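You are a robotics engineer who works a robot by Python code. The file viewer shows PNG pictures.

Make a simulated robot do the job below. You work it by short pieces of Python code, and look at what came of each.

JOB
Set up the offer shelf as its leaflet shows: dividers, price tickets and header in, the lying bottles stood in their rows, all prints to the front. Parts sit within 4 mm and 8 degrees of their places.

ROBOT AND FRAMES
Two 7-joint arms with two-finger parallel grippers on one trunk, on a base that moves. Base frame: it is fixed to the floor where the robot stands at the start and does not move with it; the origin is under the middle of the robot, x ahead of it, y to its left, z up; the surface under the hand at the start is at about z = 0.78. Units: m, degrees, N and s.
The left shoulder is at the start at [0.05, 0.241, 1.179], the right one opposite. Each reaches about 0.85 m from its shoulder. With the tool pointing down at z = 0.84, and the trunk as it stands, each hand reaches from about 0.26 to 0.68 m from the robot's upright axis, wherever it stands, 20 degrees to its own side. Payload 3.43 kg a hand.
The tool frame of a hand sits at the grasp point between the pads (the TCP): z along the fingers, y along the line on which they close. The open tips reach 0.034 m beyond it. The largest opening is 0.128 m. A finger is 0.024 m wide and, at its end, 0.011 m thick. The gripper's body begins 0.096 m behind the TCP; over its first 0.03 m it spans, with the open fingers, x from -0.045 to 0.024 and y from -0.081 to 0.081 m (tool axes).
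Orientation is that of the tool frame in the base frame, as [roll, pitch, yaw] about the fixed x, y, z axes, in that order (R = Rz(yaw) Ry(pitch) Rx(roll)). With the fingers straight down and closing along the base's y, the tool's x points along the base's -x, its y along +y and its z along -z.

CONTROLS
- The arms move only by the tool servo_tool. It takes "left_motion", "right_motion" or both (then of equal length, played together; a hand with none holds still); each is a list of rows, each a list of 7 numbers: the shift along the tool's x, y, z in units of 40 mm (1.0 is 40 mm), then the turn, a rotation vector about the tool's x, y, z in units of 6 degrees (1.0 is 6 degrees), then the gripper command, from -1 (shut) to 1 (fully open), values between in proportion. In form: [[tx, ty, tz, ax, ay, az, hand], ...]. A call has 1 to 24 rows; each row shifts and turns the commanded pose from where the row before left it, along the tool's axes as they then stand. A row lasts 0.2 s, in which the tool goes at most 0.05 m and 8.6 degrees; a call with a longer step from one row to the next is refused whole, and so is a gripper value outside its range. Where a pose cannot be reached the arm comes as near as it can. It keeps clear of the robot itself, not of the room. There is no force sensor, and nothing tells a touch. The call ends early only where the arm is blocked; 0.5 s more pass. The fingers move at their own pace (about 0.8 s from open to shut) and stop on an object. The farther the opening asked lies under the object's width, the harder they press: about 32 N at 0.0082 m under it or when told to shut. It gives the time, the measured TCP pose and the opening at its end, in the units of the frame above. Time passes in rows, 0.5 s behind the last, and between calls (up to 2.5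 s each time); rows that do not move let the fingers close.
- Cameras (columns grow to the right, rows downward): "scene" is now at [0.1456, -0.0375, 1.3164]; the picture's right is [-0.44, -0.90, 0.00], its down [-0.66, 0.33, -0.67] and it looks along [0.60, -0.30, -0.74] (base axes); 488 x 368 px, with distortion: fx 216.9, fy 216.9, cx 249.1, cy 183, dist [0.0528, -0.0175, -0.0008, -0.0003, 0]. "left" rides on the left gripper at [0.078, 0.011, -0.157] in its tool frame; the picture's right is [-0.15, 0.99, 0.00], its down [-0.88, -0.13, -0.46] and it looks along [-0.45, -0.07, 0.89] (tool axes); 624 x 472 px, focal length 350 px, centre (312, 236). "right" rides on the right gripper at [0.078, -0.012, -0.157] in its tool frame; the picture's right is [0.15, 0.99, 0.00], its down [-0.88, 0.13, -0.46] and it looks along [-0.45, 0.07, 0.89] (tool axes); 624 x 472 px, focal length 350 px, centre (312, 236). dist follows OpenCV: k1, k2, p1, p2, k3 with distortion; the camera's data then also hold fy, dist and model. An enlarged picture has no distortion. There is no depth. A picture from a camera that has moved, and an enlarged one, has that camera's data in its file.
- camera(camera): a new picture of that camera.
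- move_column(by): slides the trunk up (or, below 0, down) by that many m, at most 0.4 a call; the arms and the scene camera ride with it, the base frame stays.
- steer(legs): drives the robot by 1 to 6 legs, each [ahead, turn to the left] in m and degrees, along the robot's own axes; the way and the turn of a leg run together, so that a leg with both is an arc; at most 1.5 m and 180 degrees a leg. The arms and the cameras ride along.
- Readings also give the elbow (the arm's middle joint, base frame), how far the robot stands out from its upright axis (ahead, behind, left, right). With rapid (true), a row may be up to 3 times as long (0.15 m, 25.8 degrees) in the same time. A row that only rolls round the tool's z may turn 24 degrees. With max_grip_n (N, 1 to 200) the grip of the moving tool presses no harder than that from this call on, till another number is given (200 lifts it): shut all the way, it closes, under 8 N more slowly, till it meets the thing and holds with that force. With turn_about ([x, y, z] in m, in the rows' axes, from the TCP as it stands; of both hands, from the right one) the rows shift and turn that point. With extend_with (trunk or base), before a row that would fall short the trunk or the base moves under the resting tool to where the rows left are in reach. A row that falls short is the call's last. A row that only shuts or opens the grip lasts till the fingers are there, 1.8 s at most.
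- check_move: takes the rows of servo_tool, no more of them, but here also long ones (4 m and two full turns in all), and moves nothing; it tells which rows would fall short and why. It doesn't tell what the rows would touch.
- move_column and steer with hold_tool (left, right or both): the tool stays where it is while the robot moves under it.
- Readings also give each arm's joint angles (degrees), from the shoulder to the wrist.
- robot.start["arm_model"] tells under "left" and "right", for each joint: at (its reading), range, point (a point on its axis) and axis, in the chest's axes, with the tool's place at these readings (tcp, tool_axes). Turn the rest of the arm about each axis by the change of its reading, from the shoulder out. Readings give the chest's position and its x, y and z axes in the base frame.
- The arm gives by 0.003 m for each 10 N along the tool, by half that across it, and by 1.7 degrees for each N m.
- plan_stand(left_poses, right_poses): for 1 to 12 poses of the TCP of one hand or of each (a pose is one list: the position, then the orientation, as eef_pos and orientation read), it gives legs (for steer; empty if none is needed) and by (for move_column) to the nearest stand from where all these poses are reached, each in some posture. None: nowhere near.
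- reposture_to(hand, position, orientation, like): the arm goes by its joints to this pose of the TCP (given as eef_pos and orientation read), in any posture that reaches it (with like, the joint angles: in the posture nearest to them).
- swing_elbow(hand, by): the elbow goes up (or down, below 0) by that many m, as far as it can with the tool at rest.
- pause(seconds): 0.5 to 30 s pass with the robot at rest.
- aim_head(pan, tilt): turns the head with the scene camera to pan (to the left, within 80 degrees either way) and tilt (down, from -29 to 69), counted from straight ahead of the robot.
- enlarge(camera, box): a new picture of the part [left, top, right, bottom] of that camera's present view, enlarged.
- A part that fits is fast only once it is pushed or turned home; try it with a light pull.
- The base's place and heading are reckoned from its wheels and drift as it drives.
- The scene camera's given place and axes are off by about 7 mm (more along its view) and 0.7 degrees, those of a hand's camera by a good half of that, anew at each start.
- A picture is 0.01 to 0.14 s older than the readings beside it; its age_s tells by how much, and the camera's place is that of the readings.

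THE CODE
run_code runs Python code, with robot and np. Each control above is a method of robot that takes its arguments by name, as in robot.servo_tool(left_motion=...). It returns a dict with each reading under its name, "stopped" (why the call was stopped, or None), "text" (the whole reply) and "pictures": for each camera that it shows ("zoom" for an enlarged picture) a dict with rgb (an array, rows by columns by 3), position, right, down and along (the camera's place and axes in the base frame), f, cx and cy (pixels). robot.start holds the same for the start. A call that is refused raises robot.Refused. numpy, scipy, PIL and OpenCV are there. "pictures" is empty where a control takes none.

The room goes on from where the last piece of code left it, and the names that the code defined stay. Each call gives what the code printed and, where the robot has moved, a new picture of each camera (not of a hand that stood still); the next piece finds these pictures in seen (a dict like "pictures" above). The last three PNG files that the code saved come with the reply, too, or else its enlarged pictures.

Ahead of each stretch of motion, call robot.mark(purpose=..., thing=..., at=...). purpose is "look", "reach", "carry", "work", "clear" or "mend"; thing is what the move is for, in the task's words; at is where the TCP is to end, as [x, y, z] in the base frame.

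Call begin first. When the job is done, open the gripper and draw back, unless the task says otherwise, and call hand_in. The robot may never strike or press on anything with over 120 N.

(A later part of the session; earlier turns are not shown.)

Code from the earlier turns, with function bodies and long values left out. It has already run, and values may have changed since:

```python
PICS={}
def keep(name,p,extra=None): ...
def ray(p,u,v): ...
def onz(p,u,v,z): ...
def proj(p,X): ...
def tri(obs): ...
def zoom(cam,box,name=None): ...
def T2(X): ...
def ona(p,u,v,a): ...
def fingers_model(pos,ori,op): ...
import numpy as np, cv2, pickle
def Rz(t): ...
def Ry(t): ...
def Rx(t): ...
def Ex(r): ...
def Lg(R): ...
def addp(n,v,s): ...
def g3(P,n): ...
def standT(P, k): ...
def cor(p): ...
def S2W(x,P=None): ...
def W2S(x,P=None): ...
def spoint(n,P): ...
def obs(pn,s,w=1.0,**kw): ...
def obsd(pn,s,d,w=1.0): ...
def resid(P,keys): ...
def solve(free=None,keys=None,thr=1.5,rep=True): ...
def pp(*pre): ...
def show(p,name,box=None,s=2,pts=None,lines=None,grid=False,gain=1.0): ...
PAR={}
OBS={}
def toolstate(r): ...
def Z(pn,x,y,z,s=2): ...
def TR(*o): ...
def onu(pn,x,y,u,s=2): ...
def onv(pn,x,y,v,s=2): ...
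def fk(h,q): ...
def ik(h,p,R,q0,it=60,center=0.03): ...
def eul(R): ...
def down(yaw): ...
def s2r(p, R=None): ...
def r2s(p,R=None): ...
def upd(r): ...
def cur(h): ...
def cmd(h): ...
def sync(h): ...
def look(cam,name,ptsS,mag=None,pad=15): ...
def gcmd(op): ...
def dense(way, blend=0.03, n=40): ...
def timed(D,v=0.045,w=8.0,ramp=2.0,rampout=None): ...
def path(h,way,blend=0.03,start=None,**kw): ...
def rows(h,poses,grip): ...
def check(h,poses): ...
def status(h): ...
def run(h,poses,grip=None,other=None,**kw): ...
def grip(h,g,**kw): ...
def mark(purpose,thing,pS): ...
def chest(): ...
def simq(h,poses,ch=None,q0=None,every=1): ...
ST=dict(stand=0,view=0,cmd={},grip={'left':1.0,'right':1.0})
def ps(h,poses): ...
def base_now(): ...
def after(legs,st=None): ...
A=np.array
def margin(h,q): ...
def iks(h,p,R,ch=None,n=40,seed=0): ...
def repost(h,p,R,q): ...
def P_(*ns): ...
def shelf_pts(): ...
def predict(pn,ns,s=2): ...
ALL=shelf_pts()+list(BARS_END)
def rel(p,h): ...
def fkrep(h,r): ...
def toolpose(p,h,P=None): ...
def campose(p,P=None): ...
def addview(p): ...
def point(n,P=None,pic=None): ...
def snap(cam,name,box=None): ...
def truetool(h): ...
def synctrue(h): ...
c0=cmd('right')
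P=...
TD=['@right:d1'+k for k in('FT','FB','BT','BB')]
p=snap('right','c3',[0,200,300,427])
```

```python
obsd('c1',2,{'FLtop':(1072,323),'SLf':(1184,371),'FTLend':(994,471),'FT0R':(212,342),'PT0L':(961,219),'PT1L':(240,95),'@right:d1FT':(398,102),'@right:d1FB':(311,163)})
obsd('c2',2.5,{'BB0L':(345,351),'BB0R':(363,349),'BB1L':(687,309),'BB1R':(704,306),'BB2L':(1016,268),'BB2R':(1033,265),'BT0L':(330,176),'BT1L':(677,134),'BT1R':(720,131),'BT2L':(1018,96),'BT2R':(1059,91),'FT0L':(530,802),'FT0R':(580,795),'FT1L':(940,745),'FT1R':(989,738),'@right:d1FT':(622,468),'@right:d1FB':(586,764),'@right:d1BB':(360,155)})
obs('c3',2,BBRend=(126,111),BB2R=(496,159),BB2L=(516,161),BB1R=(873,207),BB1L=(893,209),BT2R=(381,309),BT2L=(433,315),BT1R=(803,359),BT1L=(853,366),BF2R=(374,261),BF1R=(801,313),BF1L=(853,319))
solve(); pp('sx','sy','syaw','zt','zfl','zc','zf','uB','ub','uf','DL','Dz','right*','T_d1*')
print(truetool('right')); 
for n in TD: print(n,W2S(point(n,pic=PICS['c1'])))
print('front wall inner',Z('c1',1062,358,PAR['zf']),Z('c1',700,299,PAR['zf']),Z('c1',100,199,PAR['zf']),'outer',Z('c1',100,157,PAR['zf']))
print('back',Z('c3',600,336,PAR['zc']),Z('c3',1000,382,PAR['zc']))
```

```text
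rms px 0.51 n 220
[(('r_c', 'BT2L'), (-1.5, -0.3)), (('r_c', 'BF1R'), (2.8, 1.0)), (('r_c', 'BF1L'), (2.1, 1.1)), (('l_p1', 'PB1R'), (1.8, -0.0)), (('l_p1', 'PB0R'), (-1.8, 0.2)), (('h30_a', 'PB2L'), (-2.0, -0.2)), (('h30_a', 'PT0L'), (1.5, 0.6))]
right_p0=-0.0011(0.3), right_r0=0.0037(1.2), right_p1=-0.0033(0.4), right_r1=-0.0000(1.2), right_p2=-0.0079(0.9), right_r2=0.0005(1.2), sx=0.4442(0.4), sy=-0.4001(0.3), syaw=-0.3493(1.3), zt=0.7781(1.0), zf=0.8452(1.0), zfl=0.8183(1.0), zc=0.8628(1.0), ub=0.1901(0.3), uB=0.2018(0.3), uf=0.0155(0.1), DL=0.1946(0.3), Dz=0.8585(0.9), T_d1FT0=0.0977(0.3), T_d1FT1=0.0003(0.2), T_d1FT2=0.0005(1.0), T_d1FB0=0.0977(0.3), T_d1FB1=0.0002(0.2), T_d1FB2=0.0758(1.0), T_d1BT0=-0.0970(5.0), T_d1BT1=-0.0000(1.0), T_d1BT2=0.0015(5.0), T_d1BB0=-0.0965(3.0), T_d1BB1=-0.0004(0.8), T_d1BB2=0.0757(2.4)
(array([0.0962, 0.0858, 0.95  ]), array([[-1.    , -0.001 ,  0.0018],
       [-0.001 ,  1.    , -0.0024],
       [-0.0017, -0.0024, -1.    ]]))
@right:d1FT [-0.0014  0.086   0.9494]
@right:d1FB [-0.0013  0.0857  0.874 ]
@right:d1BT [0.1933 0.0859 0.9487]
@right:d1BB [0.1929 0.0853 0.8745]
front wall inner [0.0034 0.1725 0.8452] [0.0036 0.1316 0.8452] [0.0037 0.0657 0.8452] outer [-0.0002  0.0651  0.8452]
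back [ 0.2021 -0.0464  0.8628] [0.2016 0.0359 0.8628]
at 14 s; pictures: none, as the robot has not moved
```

```python
mark('carry','divider',[0.104,0.0845,0.891])
P=path('right',[(A([0.104,0.0844,0.946]),down(0)),(A([0.104,0.0844,0.890]),down(0))],v=0.007,ramp=2,blend=0.003)
print(len(P))
r=run('right',P)
p=snap('right','d1',[250,0,450,151]); show(p,'a',s=1.5); predict('d1',ALL+TD,1.5)
p=snap('scene','d2',[240,148,321,209]); show(p,'b',s=2); predict('d2',TD,2)
```

```text
12
right t=16.1 S [0.1032 0.0845 0.8947] err mm [-0.8  0.1  4.7] deg [-0.   -0.4  -0.29] open 0.0021 q [94.8, 43.5, -108.4, 65.9, 99.3, -77.5, 41.0] elbow [-0.14 -0.09  1.19] chest [-0.0011, 0.0014, 1.1777]
d1 {'FT0L': (467, 259), 'FT0R': (377, 245), 'PB0R': (480, 40), 'PB1L': (392, 25), 'PT0R': (492, 26), 'PT1L': (399, 10), '@right:d1FT': (485, 122), '@right:d1FB': (421, 168)}
d2 {'@right:d1FT': (468, 533), '@right:d1FB': (444, 741), '@right:d1BT': (288, 55), '@right:d1BB': (281, 255)}
at 16 s; pictures: scene, right, a.png, b.png
```

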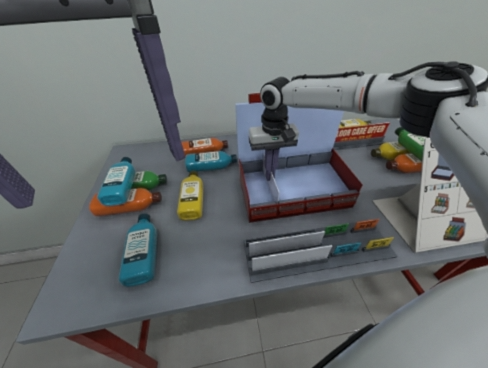

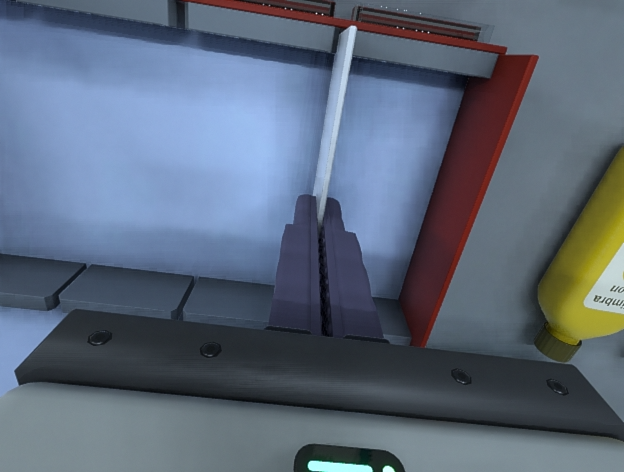

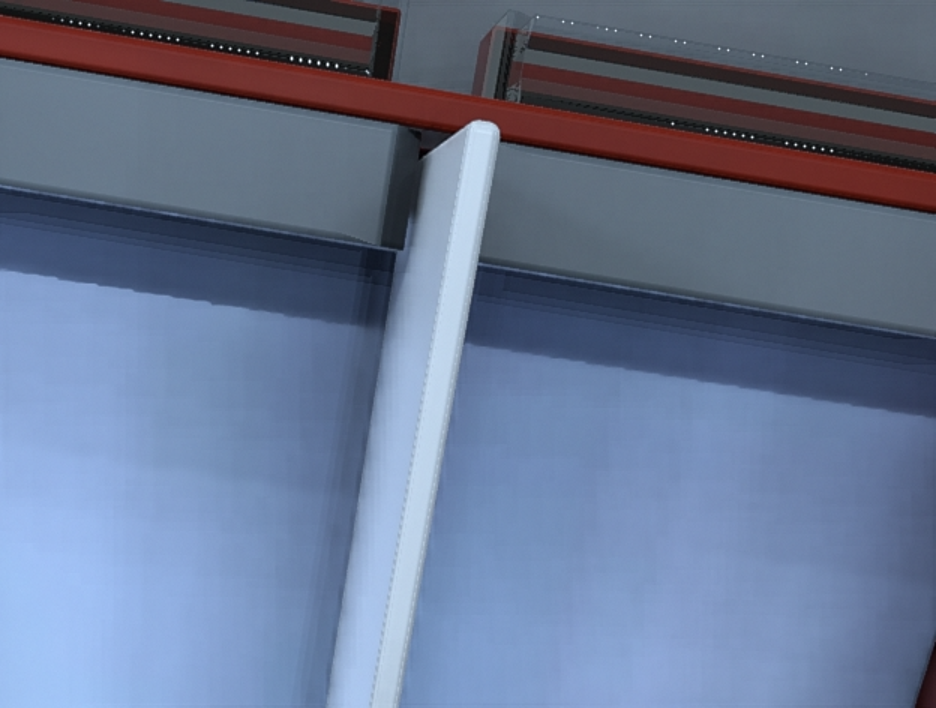

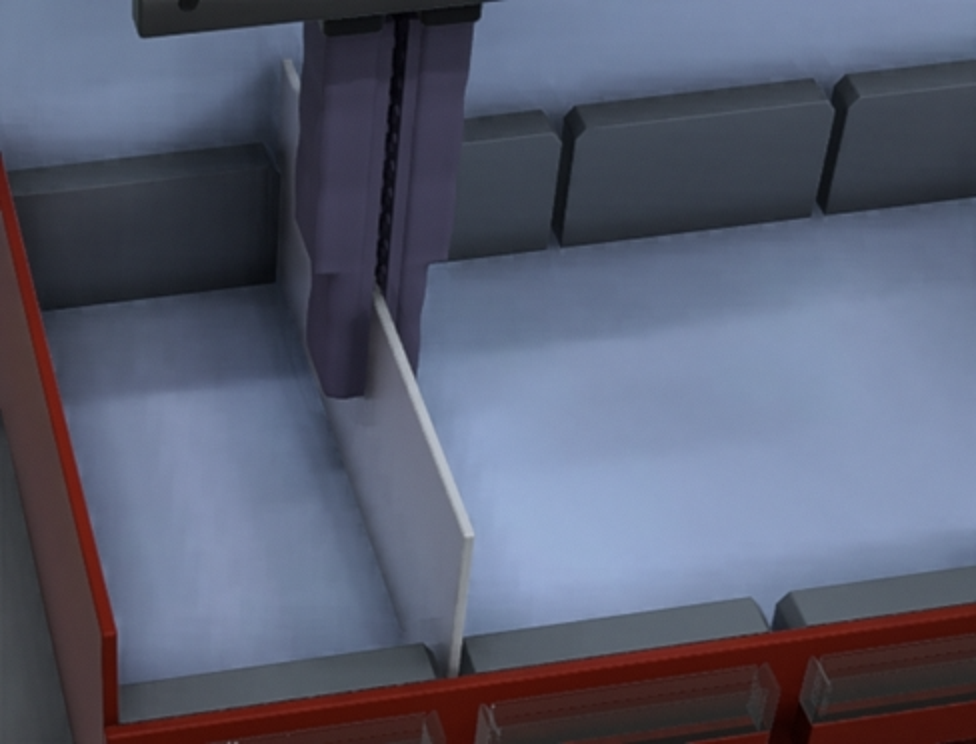

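```python
def shift(pa,pb,box):
    x0,y0,x1,y1=box
    a=cv2.cvtColor(PICS[pa]['rgb'],cv2.COLOR_RGB2GRAY).astype(np.float32);b=cv2.cvtColor(PICS[pb]['rgb'],cv2.COLOR_RGB2GRAY).astype(np.float32)
    m=25;X0,Y0=max(0,x0-m),max(0,y0-m)
    R=cv2.matchTemplate(b[Y0:y1+m,X0:x1+m],a[y0:y1,x0:x1],cv2.TM_CCOEFF_NORMED);j,i=np.unravel_index(R.argmax(),R.shape)
    def sub(a,b,c): return 0.5*(a-c)/(a-2*b+c)
    dx=sub(*R[j,i-1:i+2]) if 0<i<R.shape[1]-1 else 0;dy=sub(*R[j-1:j+2,i]) if 0<j<R.shape[0]-1 else 0
    return round(float(X0+i+dx-x0),2),round(float(Y0+j+dy-y0),2),round(float(R.max()),2)
mark('work','divider',[0.104,0.0845,0.897])
r=run('right',path('right',[(A([0.104,0.0844,0.8970]),down(0))],v=0.004,ramp=1))
p=snap('scene','d3',[240,148,321,209]); show(p,'b',s=2)
print('divider',shift('d2','d3',[222,255,246,285]),'finger',shift('d2','d3',[150,120,185,205]),'shelf',shift('d2','d3',[370,285,410,320]))
print('px per mm up',np.diff(proj(cor('d3'),S2W([[0.006,0.085,0.894],[0.006,0.085,0.895]])),axis=0))
```

```text
right t=17.1 S [0.1039 0.0853 0.8969] err mm [-0.1  0.9 -0.1] deg [ 0.1  -0.   -0.19] open 0.0021 q [94.7, 43.4, -108.5, 65.6, 99.6, -77.5, 40.8] elbow [-0.13 -0.09  1.19] chest [0.0007, 0.0007, 1.182]
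divider (0.96, 2.83, 0.99) finger (0.61, 3.12, 0.97) shelf (-0.72, 6.28, 0.99)
px per mm up [[ 0.1767 -1.4975]]
at 17 s; pictures: scene, b.png
```

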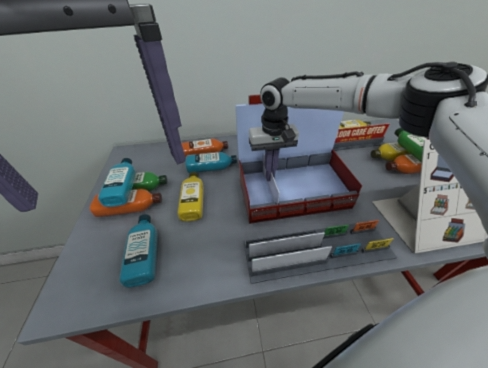

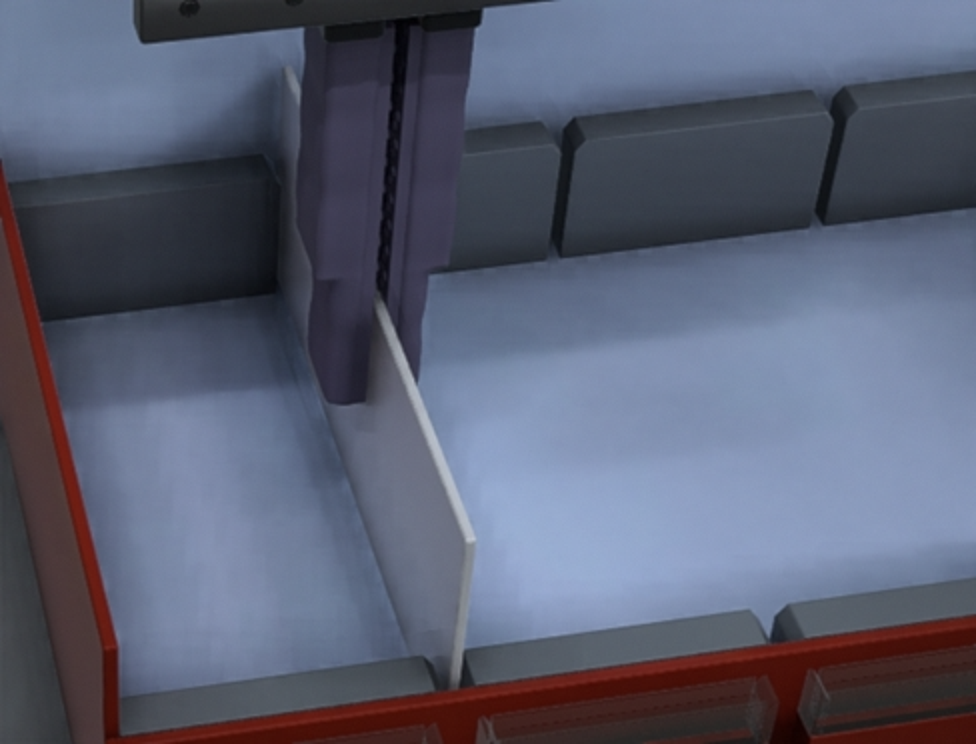

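```python
snap('right','d4',[250,0,450,151]); snap('right','d4b',[400,30,560,151])
print('shelf in hand cam',shift('d1','d4',[150,20,275,190]),shift('d1','d4',[480,60,590,240]),'divider',shift('d1','d4',[305,75,340,100]))
mark('work','divider',[0.104,0.0845,0.885])
P=path('right',[(A([0.1035,0.0844,0.943]),down(0))],v=0.015,ramp=1)
P+=path('right',[(A([0.1035,0.0844,0.885]),down(0))],start=P[-1],v=0.008,ramp=1.5,rampout=3)
r=run('right',P)
snap('right','d5',[250,0,450,151]); snap('right','d5b',[400,30,560,151]); show('d5','a',s=1.5)
print('shelf in hand cam',shift('d1','d5',[150,20,275,190]),shift('d1','d5',[480,60,590,240]),'divider',shift('d1','d5',[305,75,340,100]))
```

```text
shelf in hand cam (-0.06, 4.25, 0.96) (-0.9, 4.72, 0.96) divider (-0.18, -0.05, 0.97)
right t=20.3 S [0.1029 0.086  0.8945] err mm [-0.6  1.6  9.5] deg [ 0.2  -0.4  -0.39] open 0.0021 q [95.1, 43.2, -109.4, 65.3, 100.2, -76.9, 40.6] elbow [-0.13 -0.09  1.19] chest [-0.0017, 0.0001, 1.1767]
shelf in hand cam (1.6, -5.88, 0.96) (-10.04, -7.9, 0.98) divider (-0.2, -0.12, 0.96)
at 20 s; pictures: scene, a.png
```

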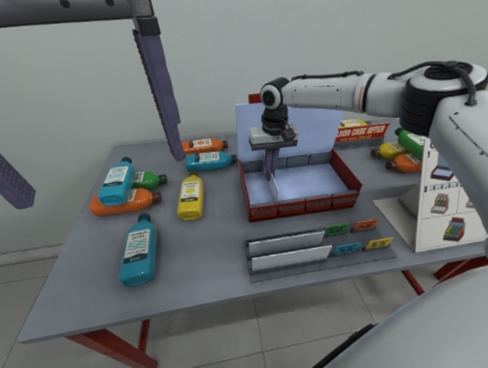

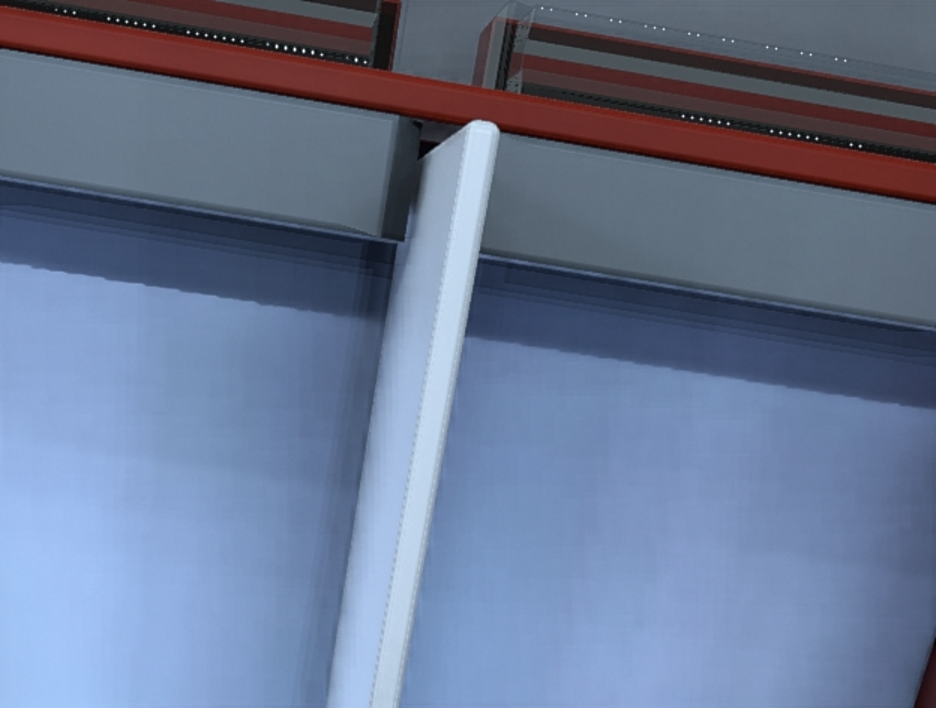

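```python
snap('scene','d6',[240,148,321,209])
mark('work','divider',[0.1035,0.0845,0.8957])
r=run('right',path('right',[(A([0.1035,0.0844,0.8957]),down(0))],v=0.004,ramp=1))
snap('scene','d7',[240,148,321,209])
def cmpz(a,b):
    print(a,b,'divider',shift(a,b,[222,255,246,285]),'side top',shift(a,b,[40,300,70,335]),'comb',shift(a,b,[370,285,410,320]),'| back: div',shift(a,b,[135,20,149,45]),'comb',shift(a,b,[265,45,300,85]))
cmpz('d2','d6');cmpz('d2','d7');cmpz('d2','d3')
```

```text
right t=21.5 S [0.1039 0.084  0.8963] err mm [ 0.4 -0.4  0.6] deg [-0.    0.   -0.09] open 0.0021 q [95.4, 43.4, -109.1, 65.7, 100.2, -77.6, 40.7] elbow [-0.13 -0.09  1.2 ] chest [0.0002, -0.0003, 1.1772]
d2 d6 divider (-0.85, -0.55, 0.99) side top (0.09, 0.57, 1.0) comb (-0.49, 0.76, 0.99) | back: div (-0.07, 0.99, 0.99) comb (-0.23, 1.09, 0.99)
d2 d7 divider (1.99, -2.63, 0.99) side top (0.29, -0.99, 0.99) comb (0.79, 0.26, 0.99) | back: div (0.83, -0.75, 0.99) comb (0.57, -0.39, 0.99)
d2 d3 divider (0.96, 2.83, 0.99) side top (0.7, 8.13, 0.99) comb (-0.72, 6.28, 0.99) | back: div (0.17, 2.95, 0.98) comb (-0.25, 5.63, 0.99)
at 22 s; pictures: scene, 114_zoom.png, 116_zoom.png
```

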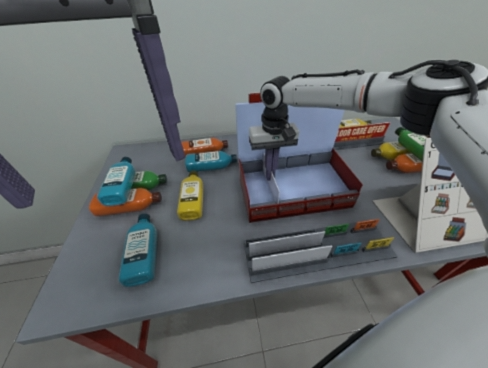

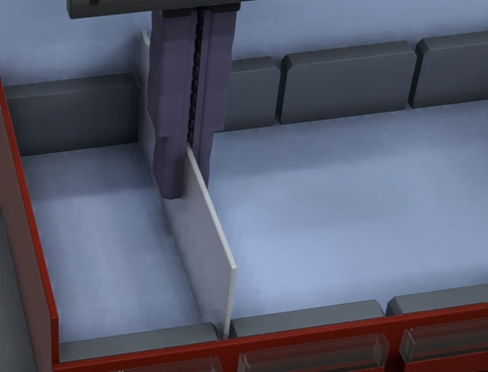

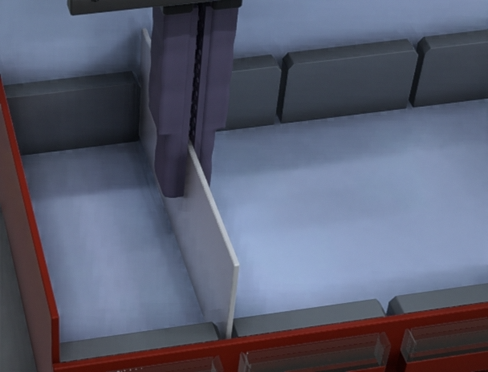

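```python
G20=gcmd(0.02)
def div_release_and_next(v,nxt,yaw=90,zg=0.860,first=None):
    mark('clear','divider',[0.1035,v,0.945])
    c0=cmd('right'); p0=(A([c0[0][0],c0[0][1],0.8935]),c0[1])
    run('right',[p0,p0,p0],[-1,G20,G20])
    mark('reach',nxt[0],[nxt[1],nxt[2],zg])
    P=path('right',[(A([p0[0][0],p0[0][1],0.95]),down(0)),(A([nxt[1],nxt[2],0.95]),down(yaw)),(A([nxt[1],nxt[2],zg]),down(yaw))],blend=[0.02,0.035],ramp=2,rampout=4)
    print(len(P)); return run('right',P,G20)
r=div_release_and_next(0.085,('divider',-0.1198,0.0947))
```

```text
right t=22.6 S [0.1027 0.0841 0.8954] err mm [-0.8 -0.3  1.9] deg [ 0.1  -0.   -0.19] open 0.02 q [95.2, 43.4, -109.1, 65.6, 100.1, -77.5, 40.6] elbow [-0.13 -0.09  1.19] chest [0.0001, -0.0004, 1.1773]
17
right t=26.5 S [-0.1208  0.0957  0.8608] err mm [-1.   1.   0.8] deg [ 0.3  -0.1  -0.29] open 0.02 q [95.8, 63.1, -114.2, 123.1, 81.6, -72.5, -8.8] elbow [-0.19 -0.18  1.19] chest [-0.0001, 0.0, 1.1809]
at 26 s; pictures: scene, right
```

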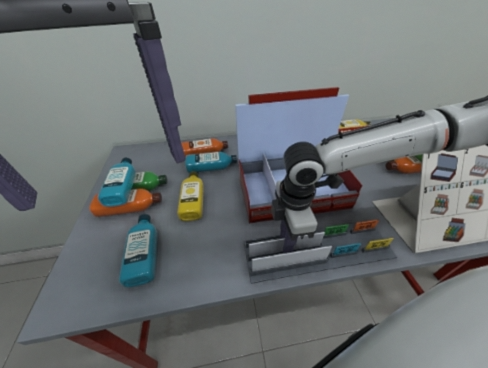

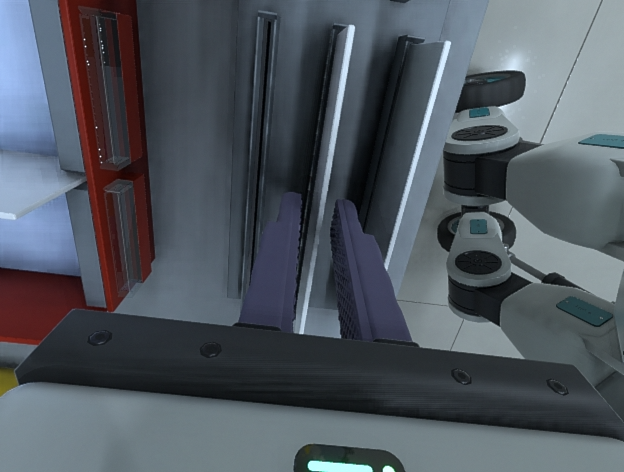

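```python
def div_carry(v,tag):
    mark('carry','divider',[0.1035,v,0.893])
    c0=cmd('right')
    P=path('right',[(c0[0]+[0,0,0.13],down(90)),(A([0.096,v-0.0005,0.99]),down(0)),(A([0.1015,v-0.0005,0.948]),down(0))],blend=[0.025,0.015],ramp=3)
    print(len(P)); r=run('right',[c0]+P,-1)
    snap('right',tag+'1',[250,10,450,161]); show(tag+'1','a',s=1.5); predict(tag+'1',ALL+TD,1.5)
    look('scene',tag+'2',[[0,v,0.85],[0.2,v,0.9]],mag=6); show(tag+'2','b',s=2); predict(tag+'2',ALL+TD,2)
div_carry(0.0,'e')
```

```text
18
right t=31.2 S [ 0.1008 -0.0009  0.9494] err mm [-0.7 -0.4  1.4] deg [-0.   -0.2  -0.19] open 0.0019 q [102.8, 54.5, -110.2, 69.2, 100.4, -83.4, 33.0] elbow [-0.16 -0.15  1.21] chest [-0.0001, -0.0001, 1.1778]
e1 {'FT0R': (928, 314), 'FT1L': (430, 234), 'FT1R': (359, 222), 'PB1L': (894, 132), 'PB1R': (444, 56), 'PB2L': (373, 44), 'PT1L': (925, 128), 'PT1R': (452, 48), 'PT2L': (377, 35), '@right:d1FT': (485, 76), '@right:d1FB': (421, 122)}
e2 {'SRb': (919, 61), 'BBRend': (878, 240), 'BB0L': (87, 337), 'BB0R': (101, 335), 'BB1L': (356, 304), 'BB1R': (370, 302), 'BB2L': (620, 272), 'BB2R': (633, 270), 'BT0L': (73, 198), 'BT0R': (107, 194), 'BT1L': (351, 165), 'BT1R': (384, 162), 'BT2L': (621, 134), 'BT2R': (654, 130), 'BF0L': (82, 221), 'BF0R': (116, 217), 'BF1L': (362, 189), 'BF1R': (396, 185), 'BF2L': (636, 157), 'BF2R': (668, 153), 'FT0L': (232, 697), 'FT0R': (272, 691), 'FT1L': (559, 651), 'FT1R': (598, 646), 'FT2L': (876, 607), 'FT2R': (914, 602), 'PT2R': (895, 739), 'PT3L': (937, 733), '@right:d1FT': (673, 373), '@right:d1FB': (616, 607), '@right:d1BB': (381, 140)}
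at 31 s; pictures: scene, right, a.png, b.png
```

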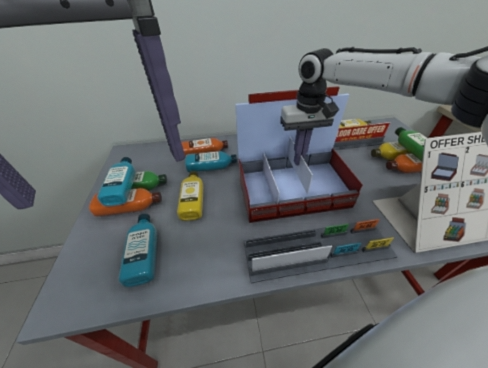

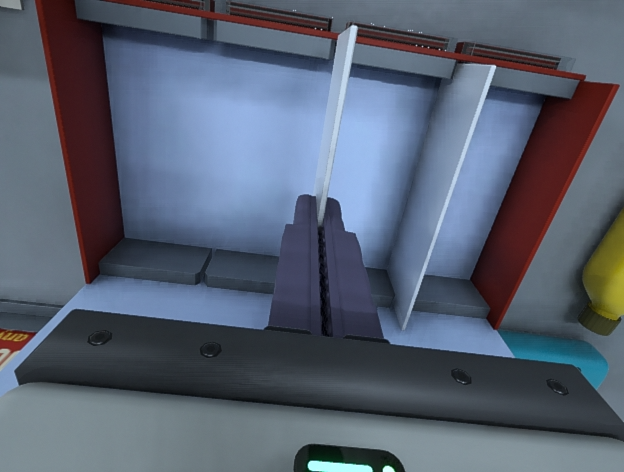

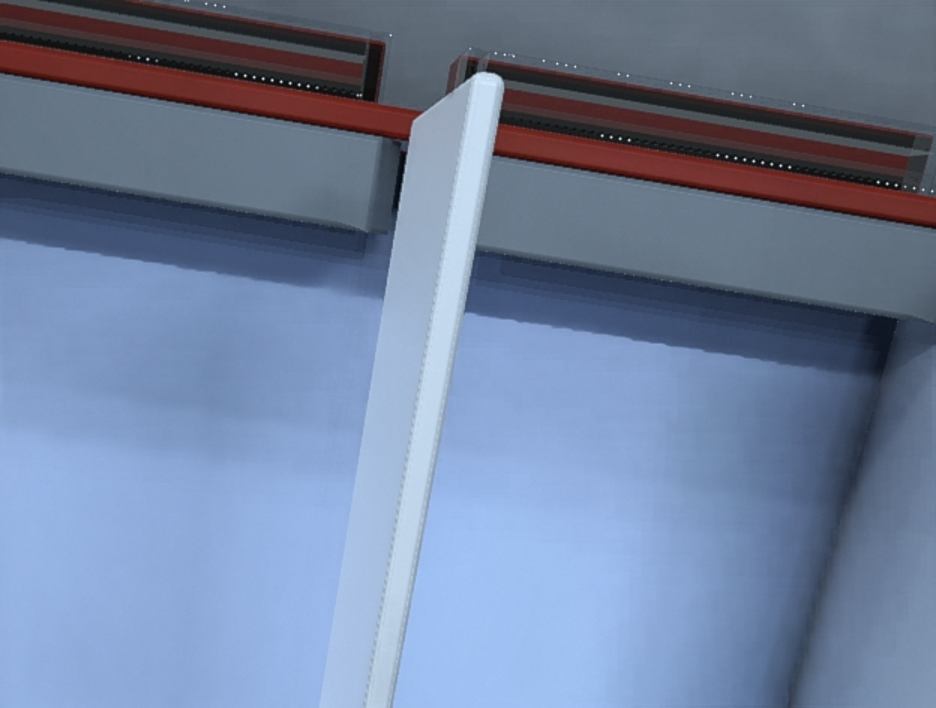

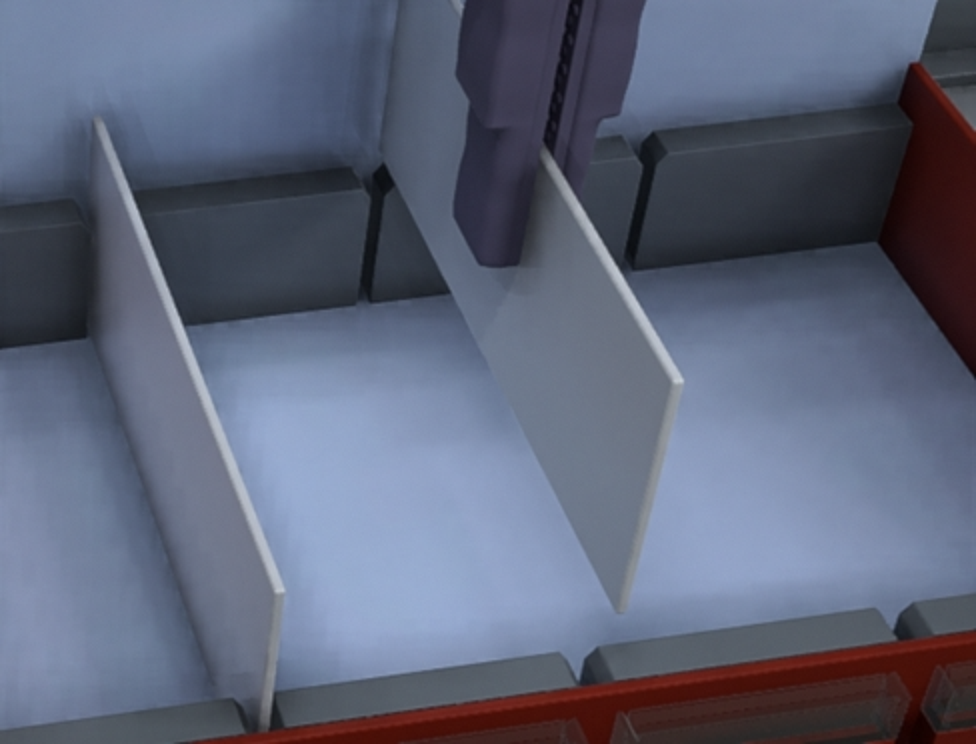

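```python
def newheld(tag,src='d1',keys=('FT','FB','BT','BB'),sg=(0.0015,0.0003,0.001)):
    for k in keys:
        for i in range(3): addp('T_%s%s%d'%(tag,k,i),PAR['T_%s%s%d'%(src,k,i)],sg[i])
def local(pics,extra=()):
    free=list(extra)
    for pn in pics:
        p=PICS[pn]; free.append('v%s_'%p['view'] if p['cam']=='scene' else 'v%s%s_'%(p['cam'][0],p['tv']))
    solve(free=free,keys=[k for k in OBS if k[0] in pics])
newheld('d2')
obsd('e1',1.5,{'FT1R':(366,232),'PT2L':(386,42),'PB1R':(450,65),'@right:d2FT':(489,73),'@right:d2FB':(423,121)})
obsd('e2',2,{'SRb':(920,63),'BBRend':(878,242),'BB1L':(358,305),'BB1R':(372,303),'BB2R':(634,270),'BT1L':(352,167),'BT2R':(654,132),'FT1L':(560,652),'FT1R':(599,647),'FT2L':(877,608),'FT2R':(915,603),'@right:d2FT':(678,382),'@right:d2FB':(622,613),'@right:d2BB':(386,148)})
local(['e1','e2'],['T_d2'])
print(truetool('right')[0],cmd('right')[0])
for n in('FT','FB','BB'): print(n,W2S(point('@right:d2'+n,pic=PICS['e1'])))
```

```text
rms px 0.36 n 19
[]
[ 0.0998 -0.0019  0.9488] [ 0.1015 -0.0005  0.948 ]
FT [ 0.0018 -0.001   0.9474]
FB [ 0.0021 -0.0013  0.8728]
BB [ 0.1959 -0.0025  0.873 ]
at 31 s; pictures: none, as the robot has not moved
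```

```python
def div_insert(u,v,yaw,tag):
    mark('carry','divider',[u,v,0.891])
    P=path('right',[(A([u,v,0.944]),down(yaw)),(A([u,v,0.8905]),down(yaw))],v=0.009,ramp=2,blend=0.003)
    r=run('right',P)
    look('scene',tag,[[0,v,0.85],[0.2,v,0.9]],mag=5)
div_insert(0.1052,0.0012,0.25,'e3')
```

```text
right t=33.2 S [0.1033 0.0015 0.8936] err mm [-1.9  0.3  3.1] deg [ 0.   -0.3  -0.24] open 0.0019 q [95.7, 53.0, -109.8, 66.8, 99.2, -77.3, 32.2] elbow [-0.16 -0.14  1.19] chest [-0.0009, 0.0001, 1.1779]
at 33 s; pictures: scene, right, 128_zoom.png
```

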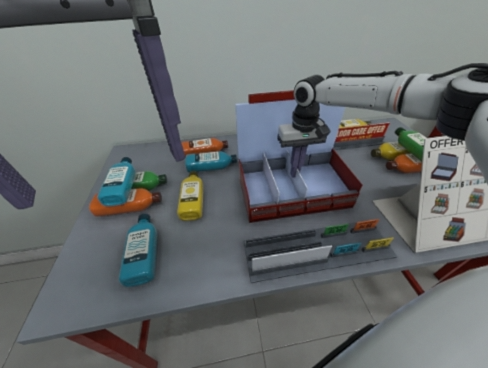

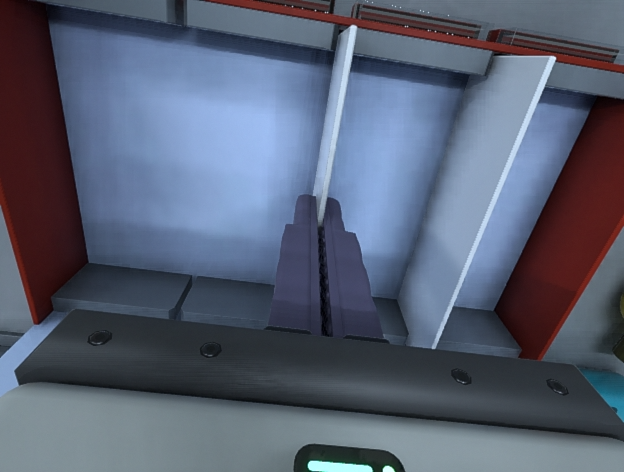

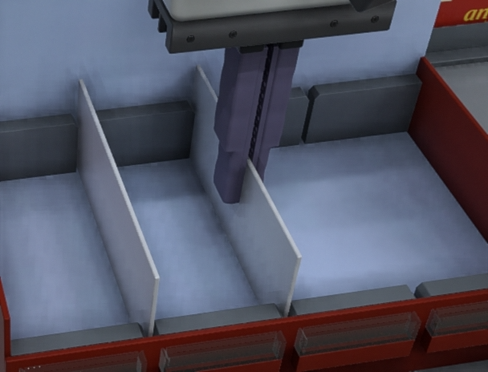

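```python
def div_release_and_next(v,nxt,yaw=90,zg=0.860,zt=0.95):
    mark('clear','divider',[0.1035,v,0.945])
    c0=cmd('right'); p0=(A([c0[0][0],c0[0][1],0.8930]),c0[1])
    run('right',[p0,p0],[G20,G20])
    mark('reach',nxt[0],[nxt[1],nxt[2],zg])
    P=path('right',[(A([p0[0][0],p0[0][1],zt]),down(0)),(A([nxt[1],nxt[2],zt]),down(yaw)),(A([nxt[1],nxt[2],zg]),down(yaw))],blend=[0.015,0.035],ramp=2,rampout=4)
    print(len(P)); return run('right',P,G20)
r=div_release_and_next(0.0,('divider',-0.1590,0.0945),zt=0.955)
```

```text
right t=33.9 S [0.1034 0.0016 0.8935] err mm [-1.8  0.4  0.5] deg [ 0.   -0.2  -0.24] open 0.0201 q [95.8, 53.1, -109.7, 67.0, 99.1, -77.3, 32.4] elbow [-0.16 -0.14  1.19] chest [0.0013, -0.0008, 1.179]
18
right t=37.9 S [-0.16    0.0965  0.8603] err mm [-1.   2.   0.3] deg [-0.1  -0.1  -0.19] open 0.0201 q [95.7, 64.4, -114.9, 131.0, 78.5, -73.6, -2.0] elbow [-0.2  -0.19  1.18] chest [0.0012, -0.0008, 1.1788]
at 38 s; pictures: scene, right
```

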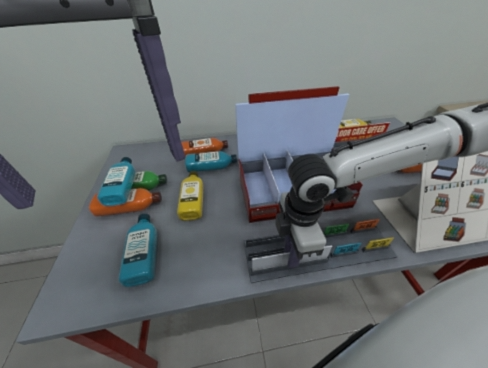

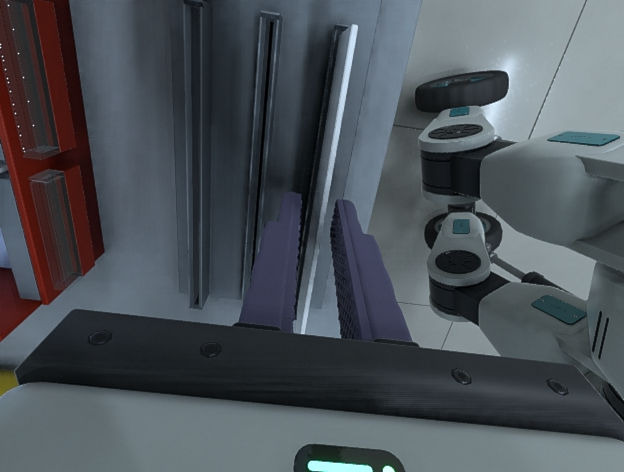

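```python
snap('right','body1')
div_carry(-0.0835,'f')
```

```text
18
right t=42.5 S [ 0.1006 -0.0843  0.9479] err mm [-0.9 -0.3 -0.1] deg [ 0.1  -0.3  -0.29] open 0.0017 q [102.9, 62.1, -109.6, 66.1, 98.8, -84.7, 22.9] elbow [-0.18 -0.18  1.21] chest [0.0014, -0.0009, 1.1787]
f1 {'FT1R': (920, 311), 'FT2L': (418, 231), 'FT2R': (347, 220), 'PB2L': (886, 128), 'PB2R': (432, 52), 'PB3L': (361, 40), 'PT2L': (917, 123), 'PT2R': (440, 44), 'PT3L': (365, 31), '@right:d1FT': (485, 76), '@right:d1FB': (421, 122)}
f2 {'FRtop': (953, 649), 'SRb': (626, 98), 'BBRend': (584, 280), 'FTRend': (908, 607), 'BB1L': (54, 345), 'BB1R': (68, 343), 'BB2L': (322, 312), 'BB2R': (335, 310), 'BT1L': (48, 204), 'BT1R': (82, 200), 'BT2L': (323, 172), 'BT2R': (356, 168), 'BF1L': (60, 227), 'BF1R': (94, 223), 'BF2L': (338, 195), 'BF2R': (371, 191), 'FT1L': (260, 698), 'FT1R': (300, 692), 'FT2L': (582, 652), 'FT2R': (621, 647), 'PT3R': (915, 741), '@right:d1FT': (730, 375), '@right:d1FB': (643, 612), '@right:d1BB': (351, 151)}
at 43 s; pictures: scene, right, a.png, b.png
```

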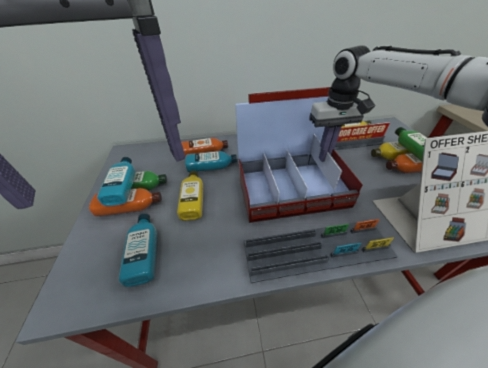

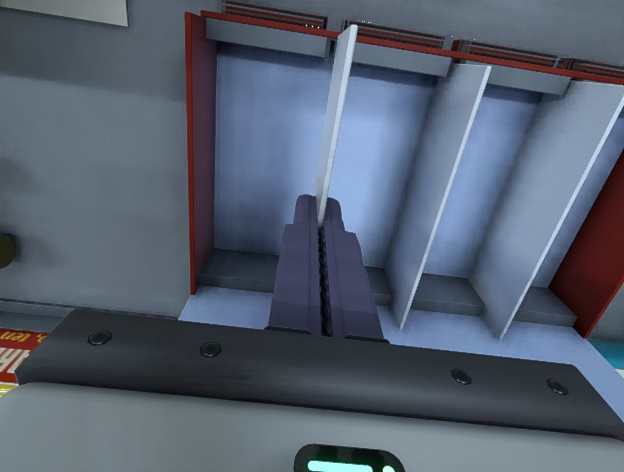

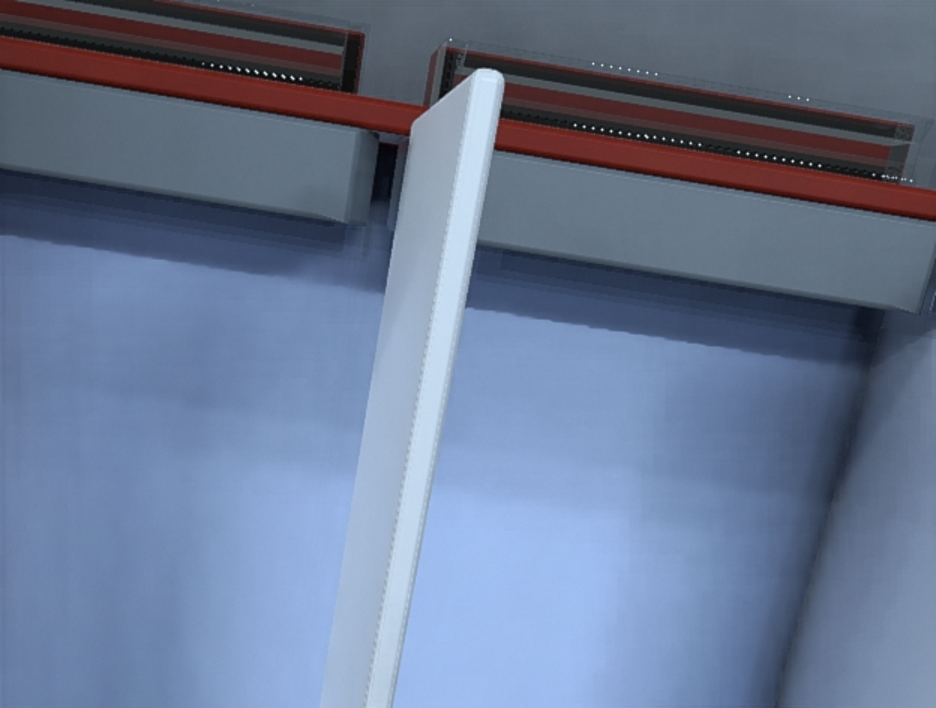

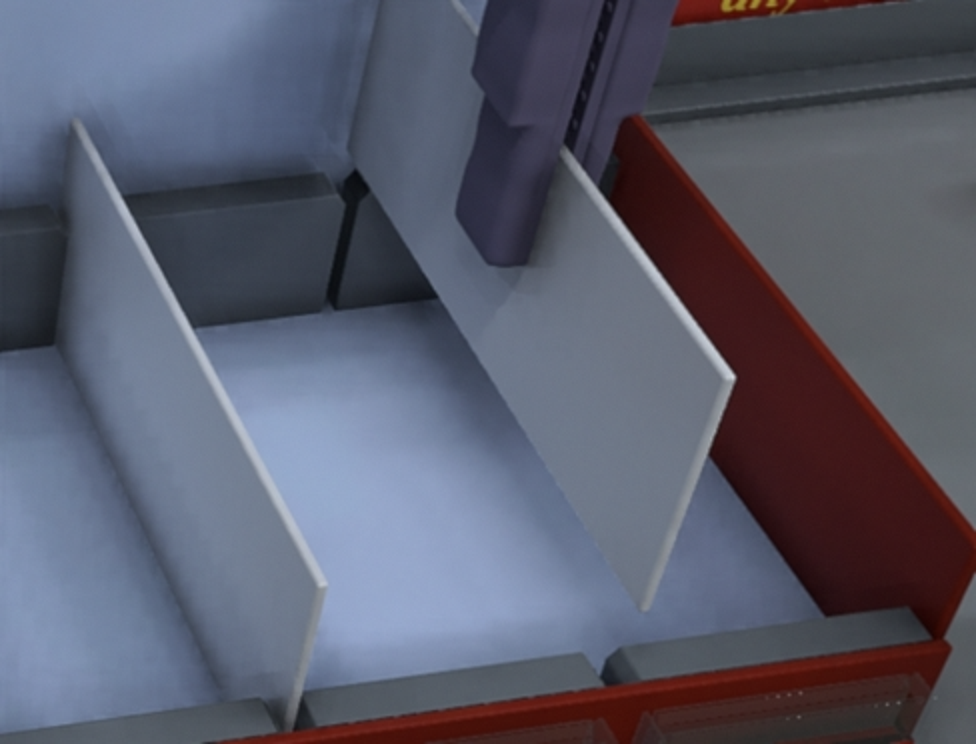

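```python
newheld('d3')
obsd('f1',1.5,{'FT2R':(346,223),'FT1R':(920,313),'PT3L':(365,33),'PT2L':(915,126),'PB2R':(431,55),'@right:d3FT':(489,69),'@right:d3FB':(423,123)})
obsd('f2',2,{'FRtop':(951,645),'BB2L':(322,312),'BB2R':(336,309),'BT2L':(324,172),'BT2R':(356,168),'FT1L':(260,698),'FT1R':(300,692),'FT2L':(582,652),'FT2R':(621,646),'FTRend':(907,605),'@right:d3FT':(731,379),'@right:d3FB':(645,610),'@right:d3BB':(352,151)})
local(['f1','f2'],['T_d3'])
print(truetool('right')[0],cmd('right')[0])
X={n:W2S(point('@right:d3'+n,pic=PICS['f1'])) for n in('FT','FB','BB')};print(X)
du=0.0057-X['FB'][0]; dv=-0.0851-(X['FB'][1]+X['BB'][1])/2; dy=-np.degrees((X['BB'][1]-X['FB'][1])/0.195)
print(du,dv,dy)
assert abs(du)<0.006 and abs(dv)<0.003 and abs(dy)<0.6
c0=cmd('right')[0]
div_insert(c0[0]+du,c0[1]+dv,dy,'f3')
```

```text
rms px 0.42 n 20
[(('f2', 'FRtop'), (0.8, 1.6))]
[ 0.1003 -0.0844  0.9479] [ 0.1015 -0.084   0.948 ]
{'FT': array([ 0.002 , -0.0833,  0.9465]), 'FB': array([ 0.003 , -0.0834,  0.8724]), 'BB': array([ 0.1971, -0.0851,  0.8728])}
0.0026858649345899354 -0.0008450037490738554 0.5136708873016446
right t=44.7 S [ 0.1022 -0.0838  0.8945] err mm [-2.   1.1  4. ] deg [ 0.1  0.1 -0.2] open 0.0017 q [98.0, 60.5, -113.3, 63.8, 101.1, -77.3, 20.9] elbow [-0.18 -0.17  1.19] chest [0.0002, 0.0006, 1.1761]
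at 45 s; pictures: scene, right, 141_zoom.png
```

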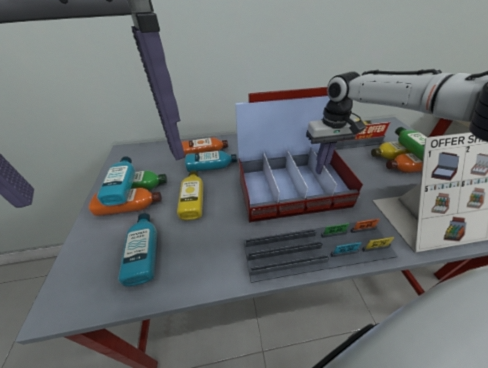

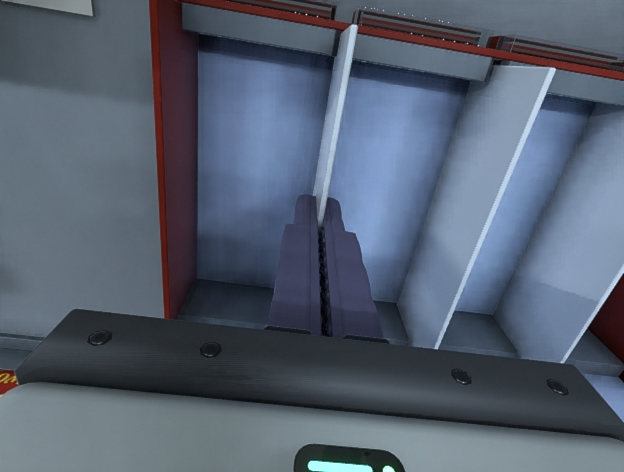

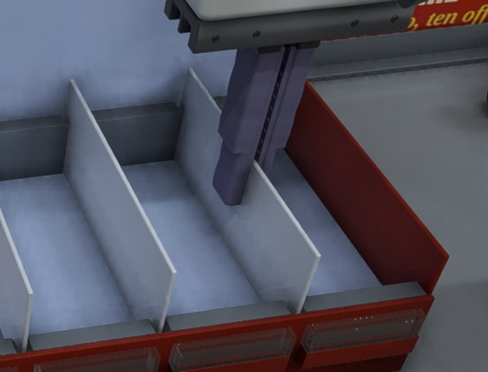

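```python
z=PAR['zpt']
print('slot floor',Z('a3',523,256,z),Z('a3',545,259,z),Z('a3',498,824,z),Z('a3',519,827,z),'outer',Z('a3',570,262,z))
print('top at wall',onu('a3',473,222,0),onu('a3',449,860,0),onu('b1',63,53,0,1.5),onu('h30_a',519,237,0,2.5))
print('top outer',onu('c1',1011,218,-PAR['pd']),onu('r_p2',1144,708,-PAR['pd']))
print('ticket thick',np.linalg.norm(Z('r_t',896,909,.83)-Z('r_t',901,899,.83)))
way=[(A([0.103,-0.085,0.955]),down(0)),(A([-0.15,-0.15,0.93]),down(-90)),(A([-0.15,-0.15,0.848]),down(-90)),(A([-0.15,-0.15,0.93]),down(-90)),(A([-0.005,0.1275,0.93]),down(-90)),(A([-0.005,0.1275,0.885]),down(-90)),(A([-0.09,-0.06,0.848]),down(-90)),(A([-0.005,0.0425,0.885]),down(-90)),(A([-0.15,-0.06,0.848]),down(-90)),(A([-0.005,-0.0425,0.885]),down(-90)),(A([-0.09,-0.15,0.848]),down(-90)),(A([-0.005,-0.1275,0.885]),down(-90))]
print(robot.check_move(right_motion=rows('right',way,0))['text'])
st=cmd('right');q=None;c,Rc=chest()
for w in way:
    P=path('right',[w],start=st); o=simq('right',P,q0=q); q=o[-1][0]; st=w
    print(w[0],len(P),np.degrees(q).round(0),round(max(e for _,e in o),4),(c+Rc@fk('right',q)[2][3]).round(2))
snap('scene','g0',[290,55,420,153]); show('g0','a',s=2)
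```

```text
slot floor [-0.0038  0.0084  0.823 ] [-0.0064  0.0083  0.823 ] [-0.0038  0.0765  0.823 ] [-0.0067  0.0765  0.823 ] outer [-0.0095  0.0082  0.823 ]
top at wall [0.     0.0059 0.834 ] [0.     0.0795 0.8349] [0.     0.0063 0.8368] [0.     0.0902 0.837 ]
top outer [-0.0096  0.166   0.8349] [-0.0096  0.1643  0.8382]
ticket thick 0.0020332160947744127
every row is in reach
[ 0.103 -0.085  0.955] 4 [ 100.   62. -104.   64.   97.  -88.   22.] 0.0 [-0.18 -0.18  1.2 ]
[-0.15 -0.15  0.93] 14 [ 88. 112. -90. 124.  89. -87. 123.] 0.0001 [-0.41 -0.3   1.18]
[-0.15  -0.15   0.848] 4 [ 78. 108. -99. 121.  82. -70. 125.] 0.0 [-0.39 -0.29  1.19]
[-0.15 -0.15  0.93] 4 [ 78. 112. -84. 124.  91. -84. 123.] 0.0 [-0.41 -0.29  1.2 ]
[-0.005   0.1275  0.93  ] 9 [ 81.  52. -80.  97.  85. -94. 154.] 0.0001 [-0.15 -0.13  1.15]
[-0.005   0.1275  0.885 ] 3 [ 78.  52. -83.  96.  82. -88. 154.] 0.0001 [-0.15 -0.13  1.14]
[-0.09  -0.06   0.848] 7 [ 67.  88. -85. 116.  81. -75. 139.] 0.0001 [-0.29 -0.27  1.17]
[-0.005   0.0425  0.885 ] 6 [ 74.  65. -79. 100.  83. -87. 145.] 0.0001 [-0.19 -0.19  1.14]
[-0.15  -0.06   0.848] 7 [ 62.  96. -84. 129.  78. -71. 145.] 0.0001 [-0.33 -0.28  1.18]
[-0.005  -0.0425  0.885 ] 6 [ 69.  76. -75.  99.  84. -86. 133.] 0.0001 [-0.24 -0.23  1.15]
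[-0.09  -0.15   0.848] 6 [ 59.  98. -80. 110.  87. -69. 122.] 0.0 [-0.34 -0.28  1.19]
[-0.005  -0.1275  0.885 ] 5 [ 64.  84. -71.  94.  87. -83. 119.] 0.0 [-0.27 -0.26  1.16]
at 45 s; pictures: scene, a.png
```

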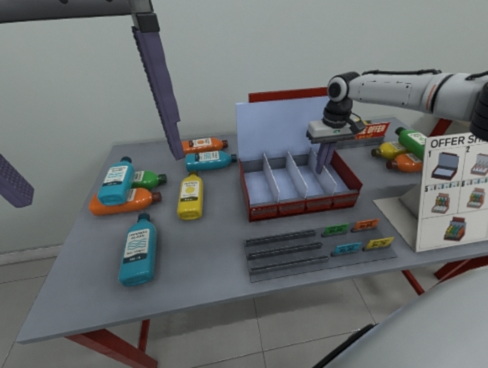

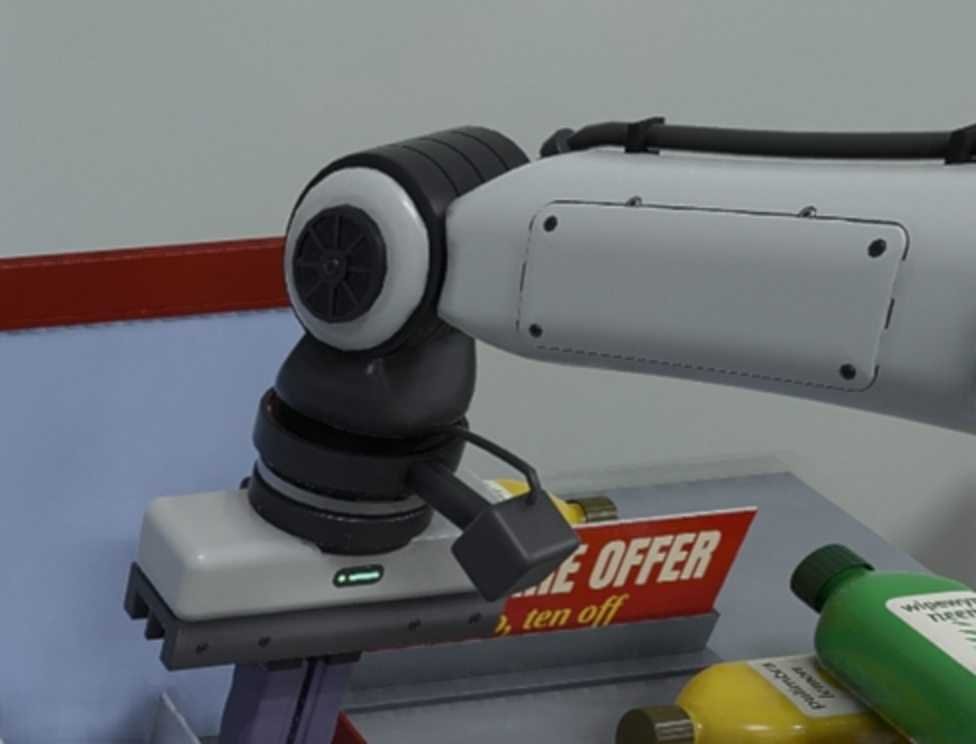

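```python
r=div_release_and_next(-0.085,('price ticket orange',-0.0890,-0.1500),yaw=-90,zg=0.847,zt=0.955)
snap('right','g1',[230,90,430,241]); show('g1','a',s=1.5); predict('g1',['ToL','ToR','TgR','TgL','TyL','TbR'],1.5)
```

```text
right t=45.2 S [ 0.1022 -0.0834  0.8941] err mm [-2.   1.4  1.1] deg [-0.   0.1 -0.1] open 0.02 q [98.1, 60.5, -113.2, 64.0, 100.9, -77.4, 21.0] elbow [-0.18 -0.17  1.19] chest [0.0006, 0.0003, 1.1759]
18
right t=49.1 S [-0.0906 -0.1473  0.8465] err mm [-1.6  2.7 -0.5] deg [ 0.   -0.2   0.01] open 0.02 q [102.7, 99.2, -118.9, 109.9, 82.3, -75.3, 122.4] elbow [-0.35 -0.28  1.16] chest [-0.0005, -0.0, 1.1775]
g1 {'ToL': (450, 402), 'TgR': (489, 187)}
at 49 s; pictures: scene, right, a.png
```

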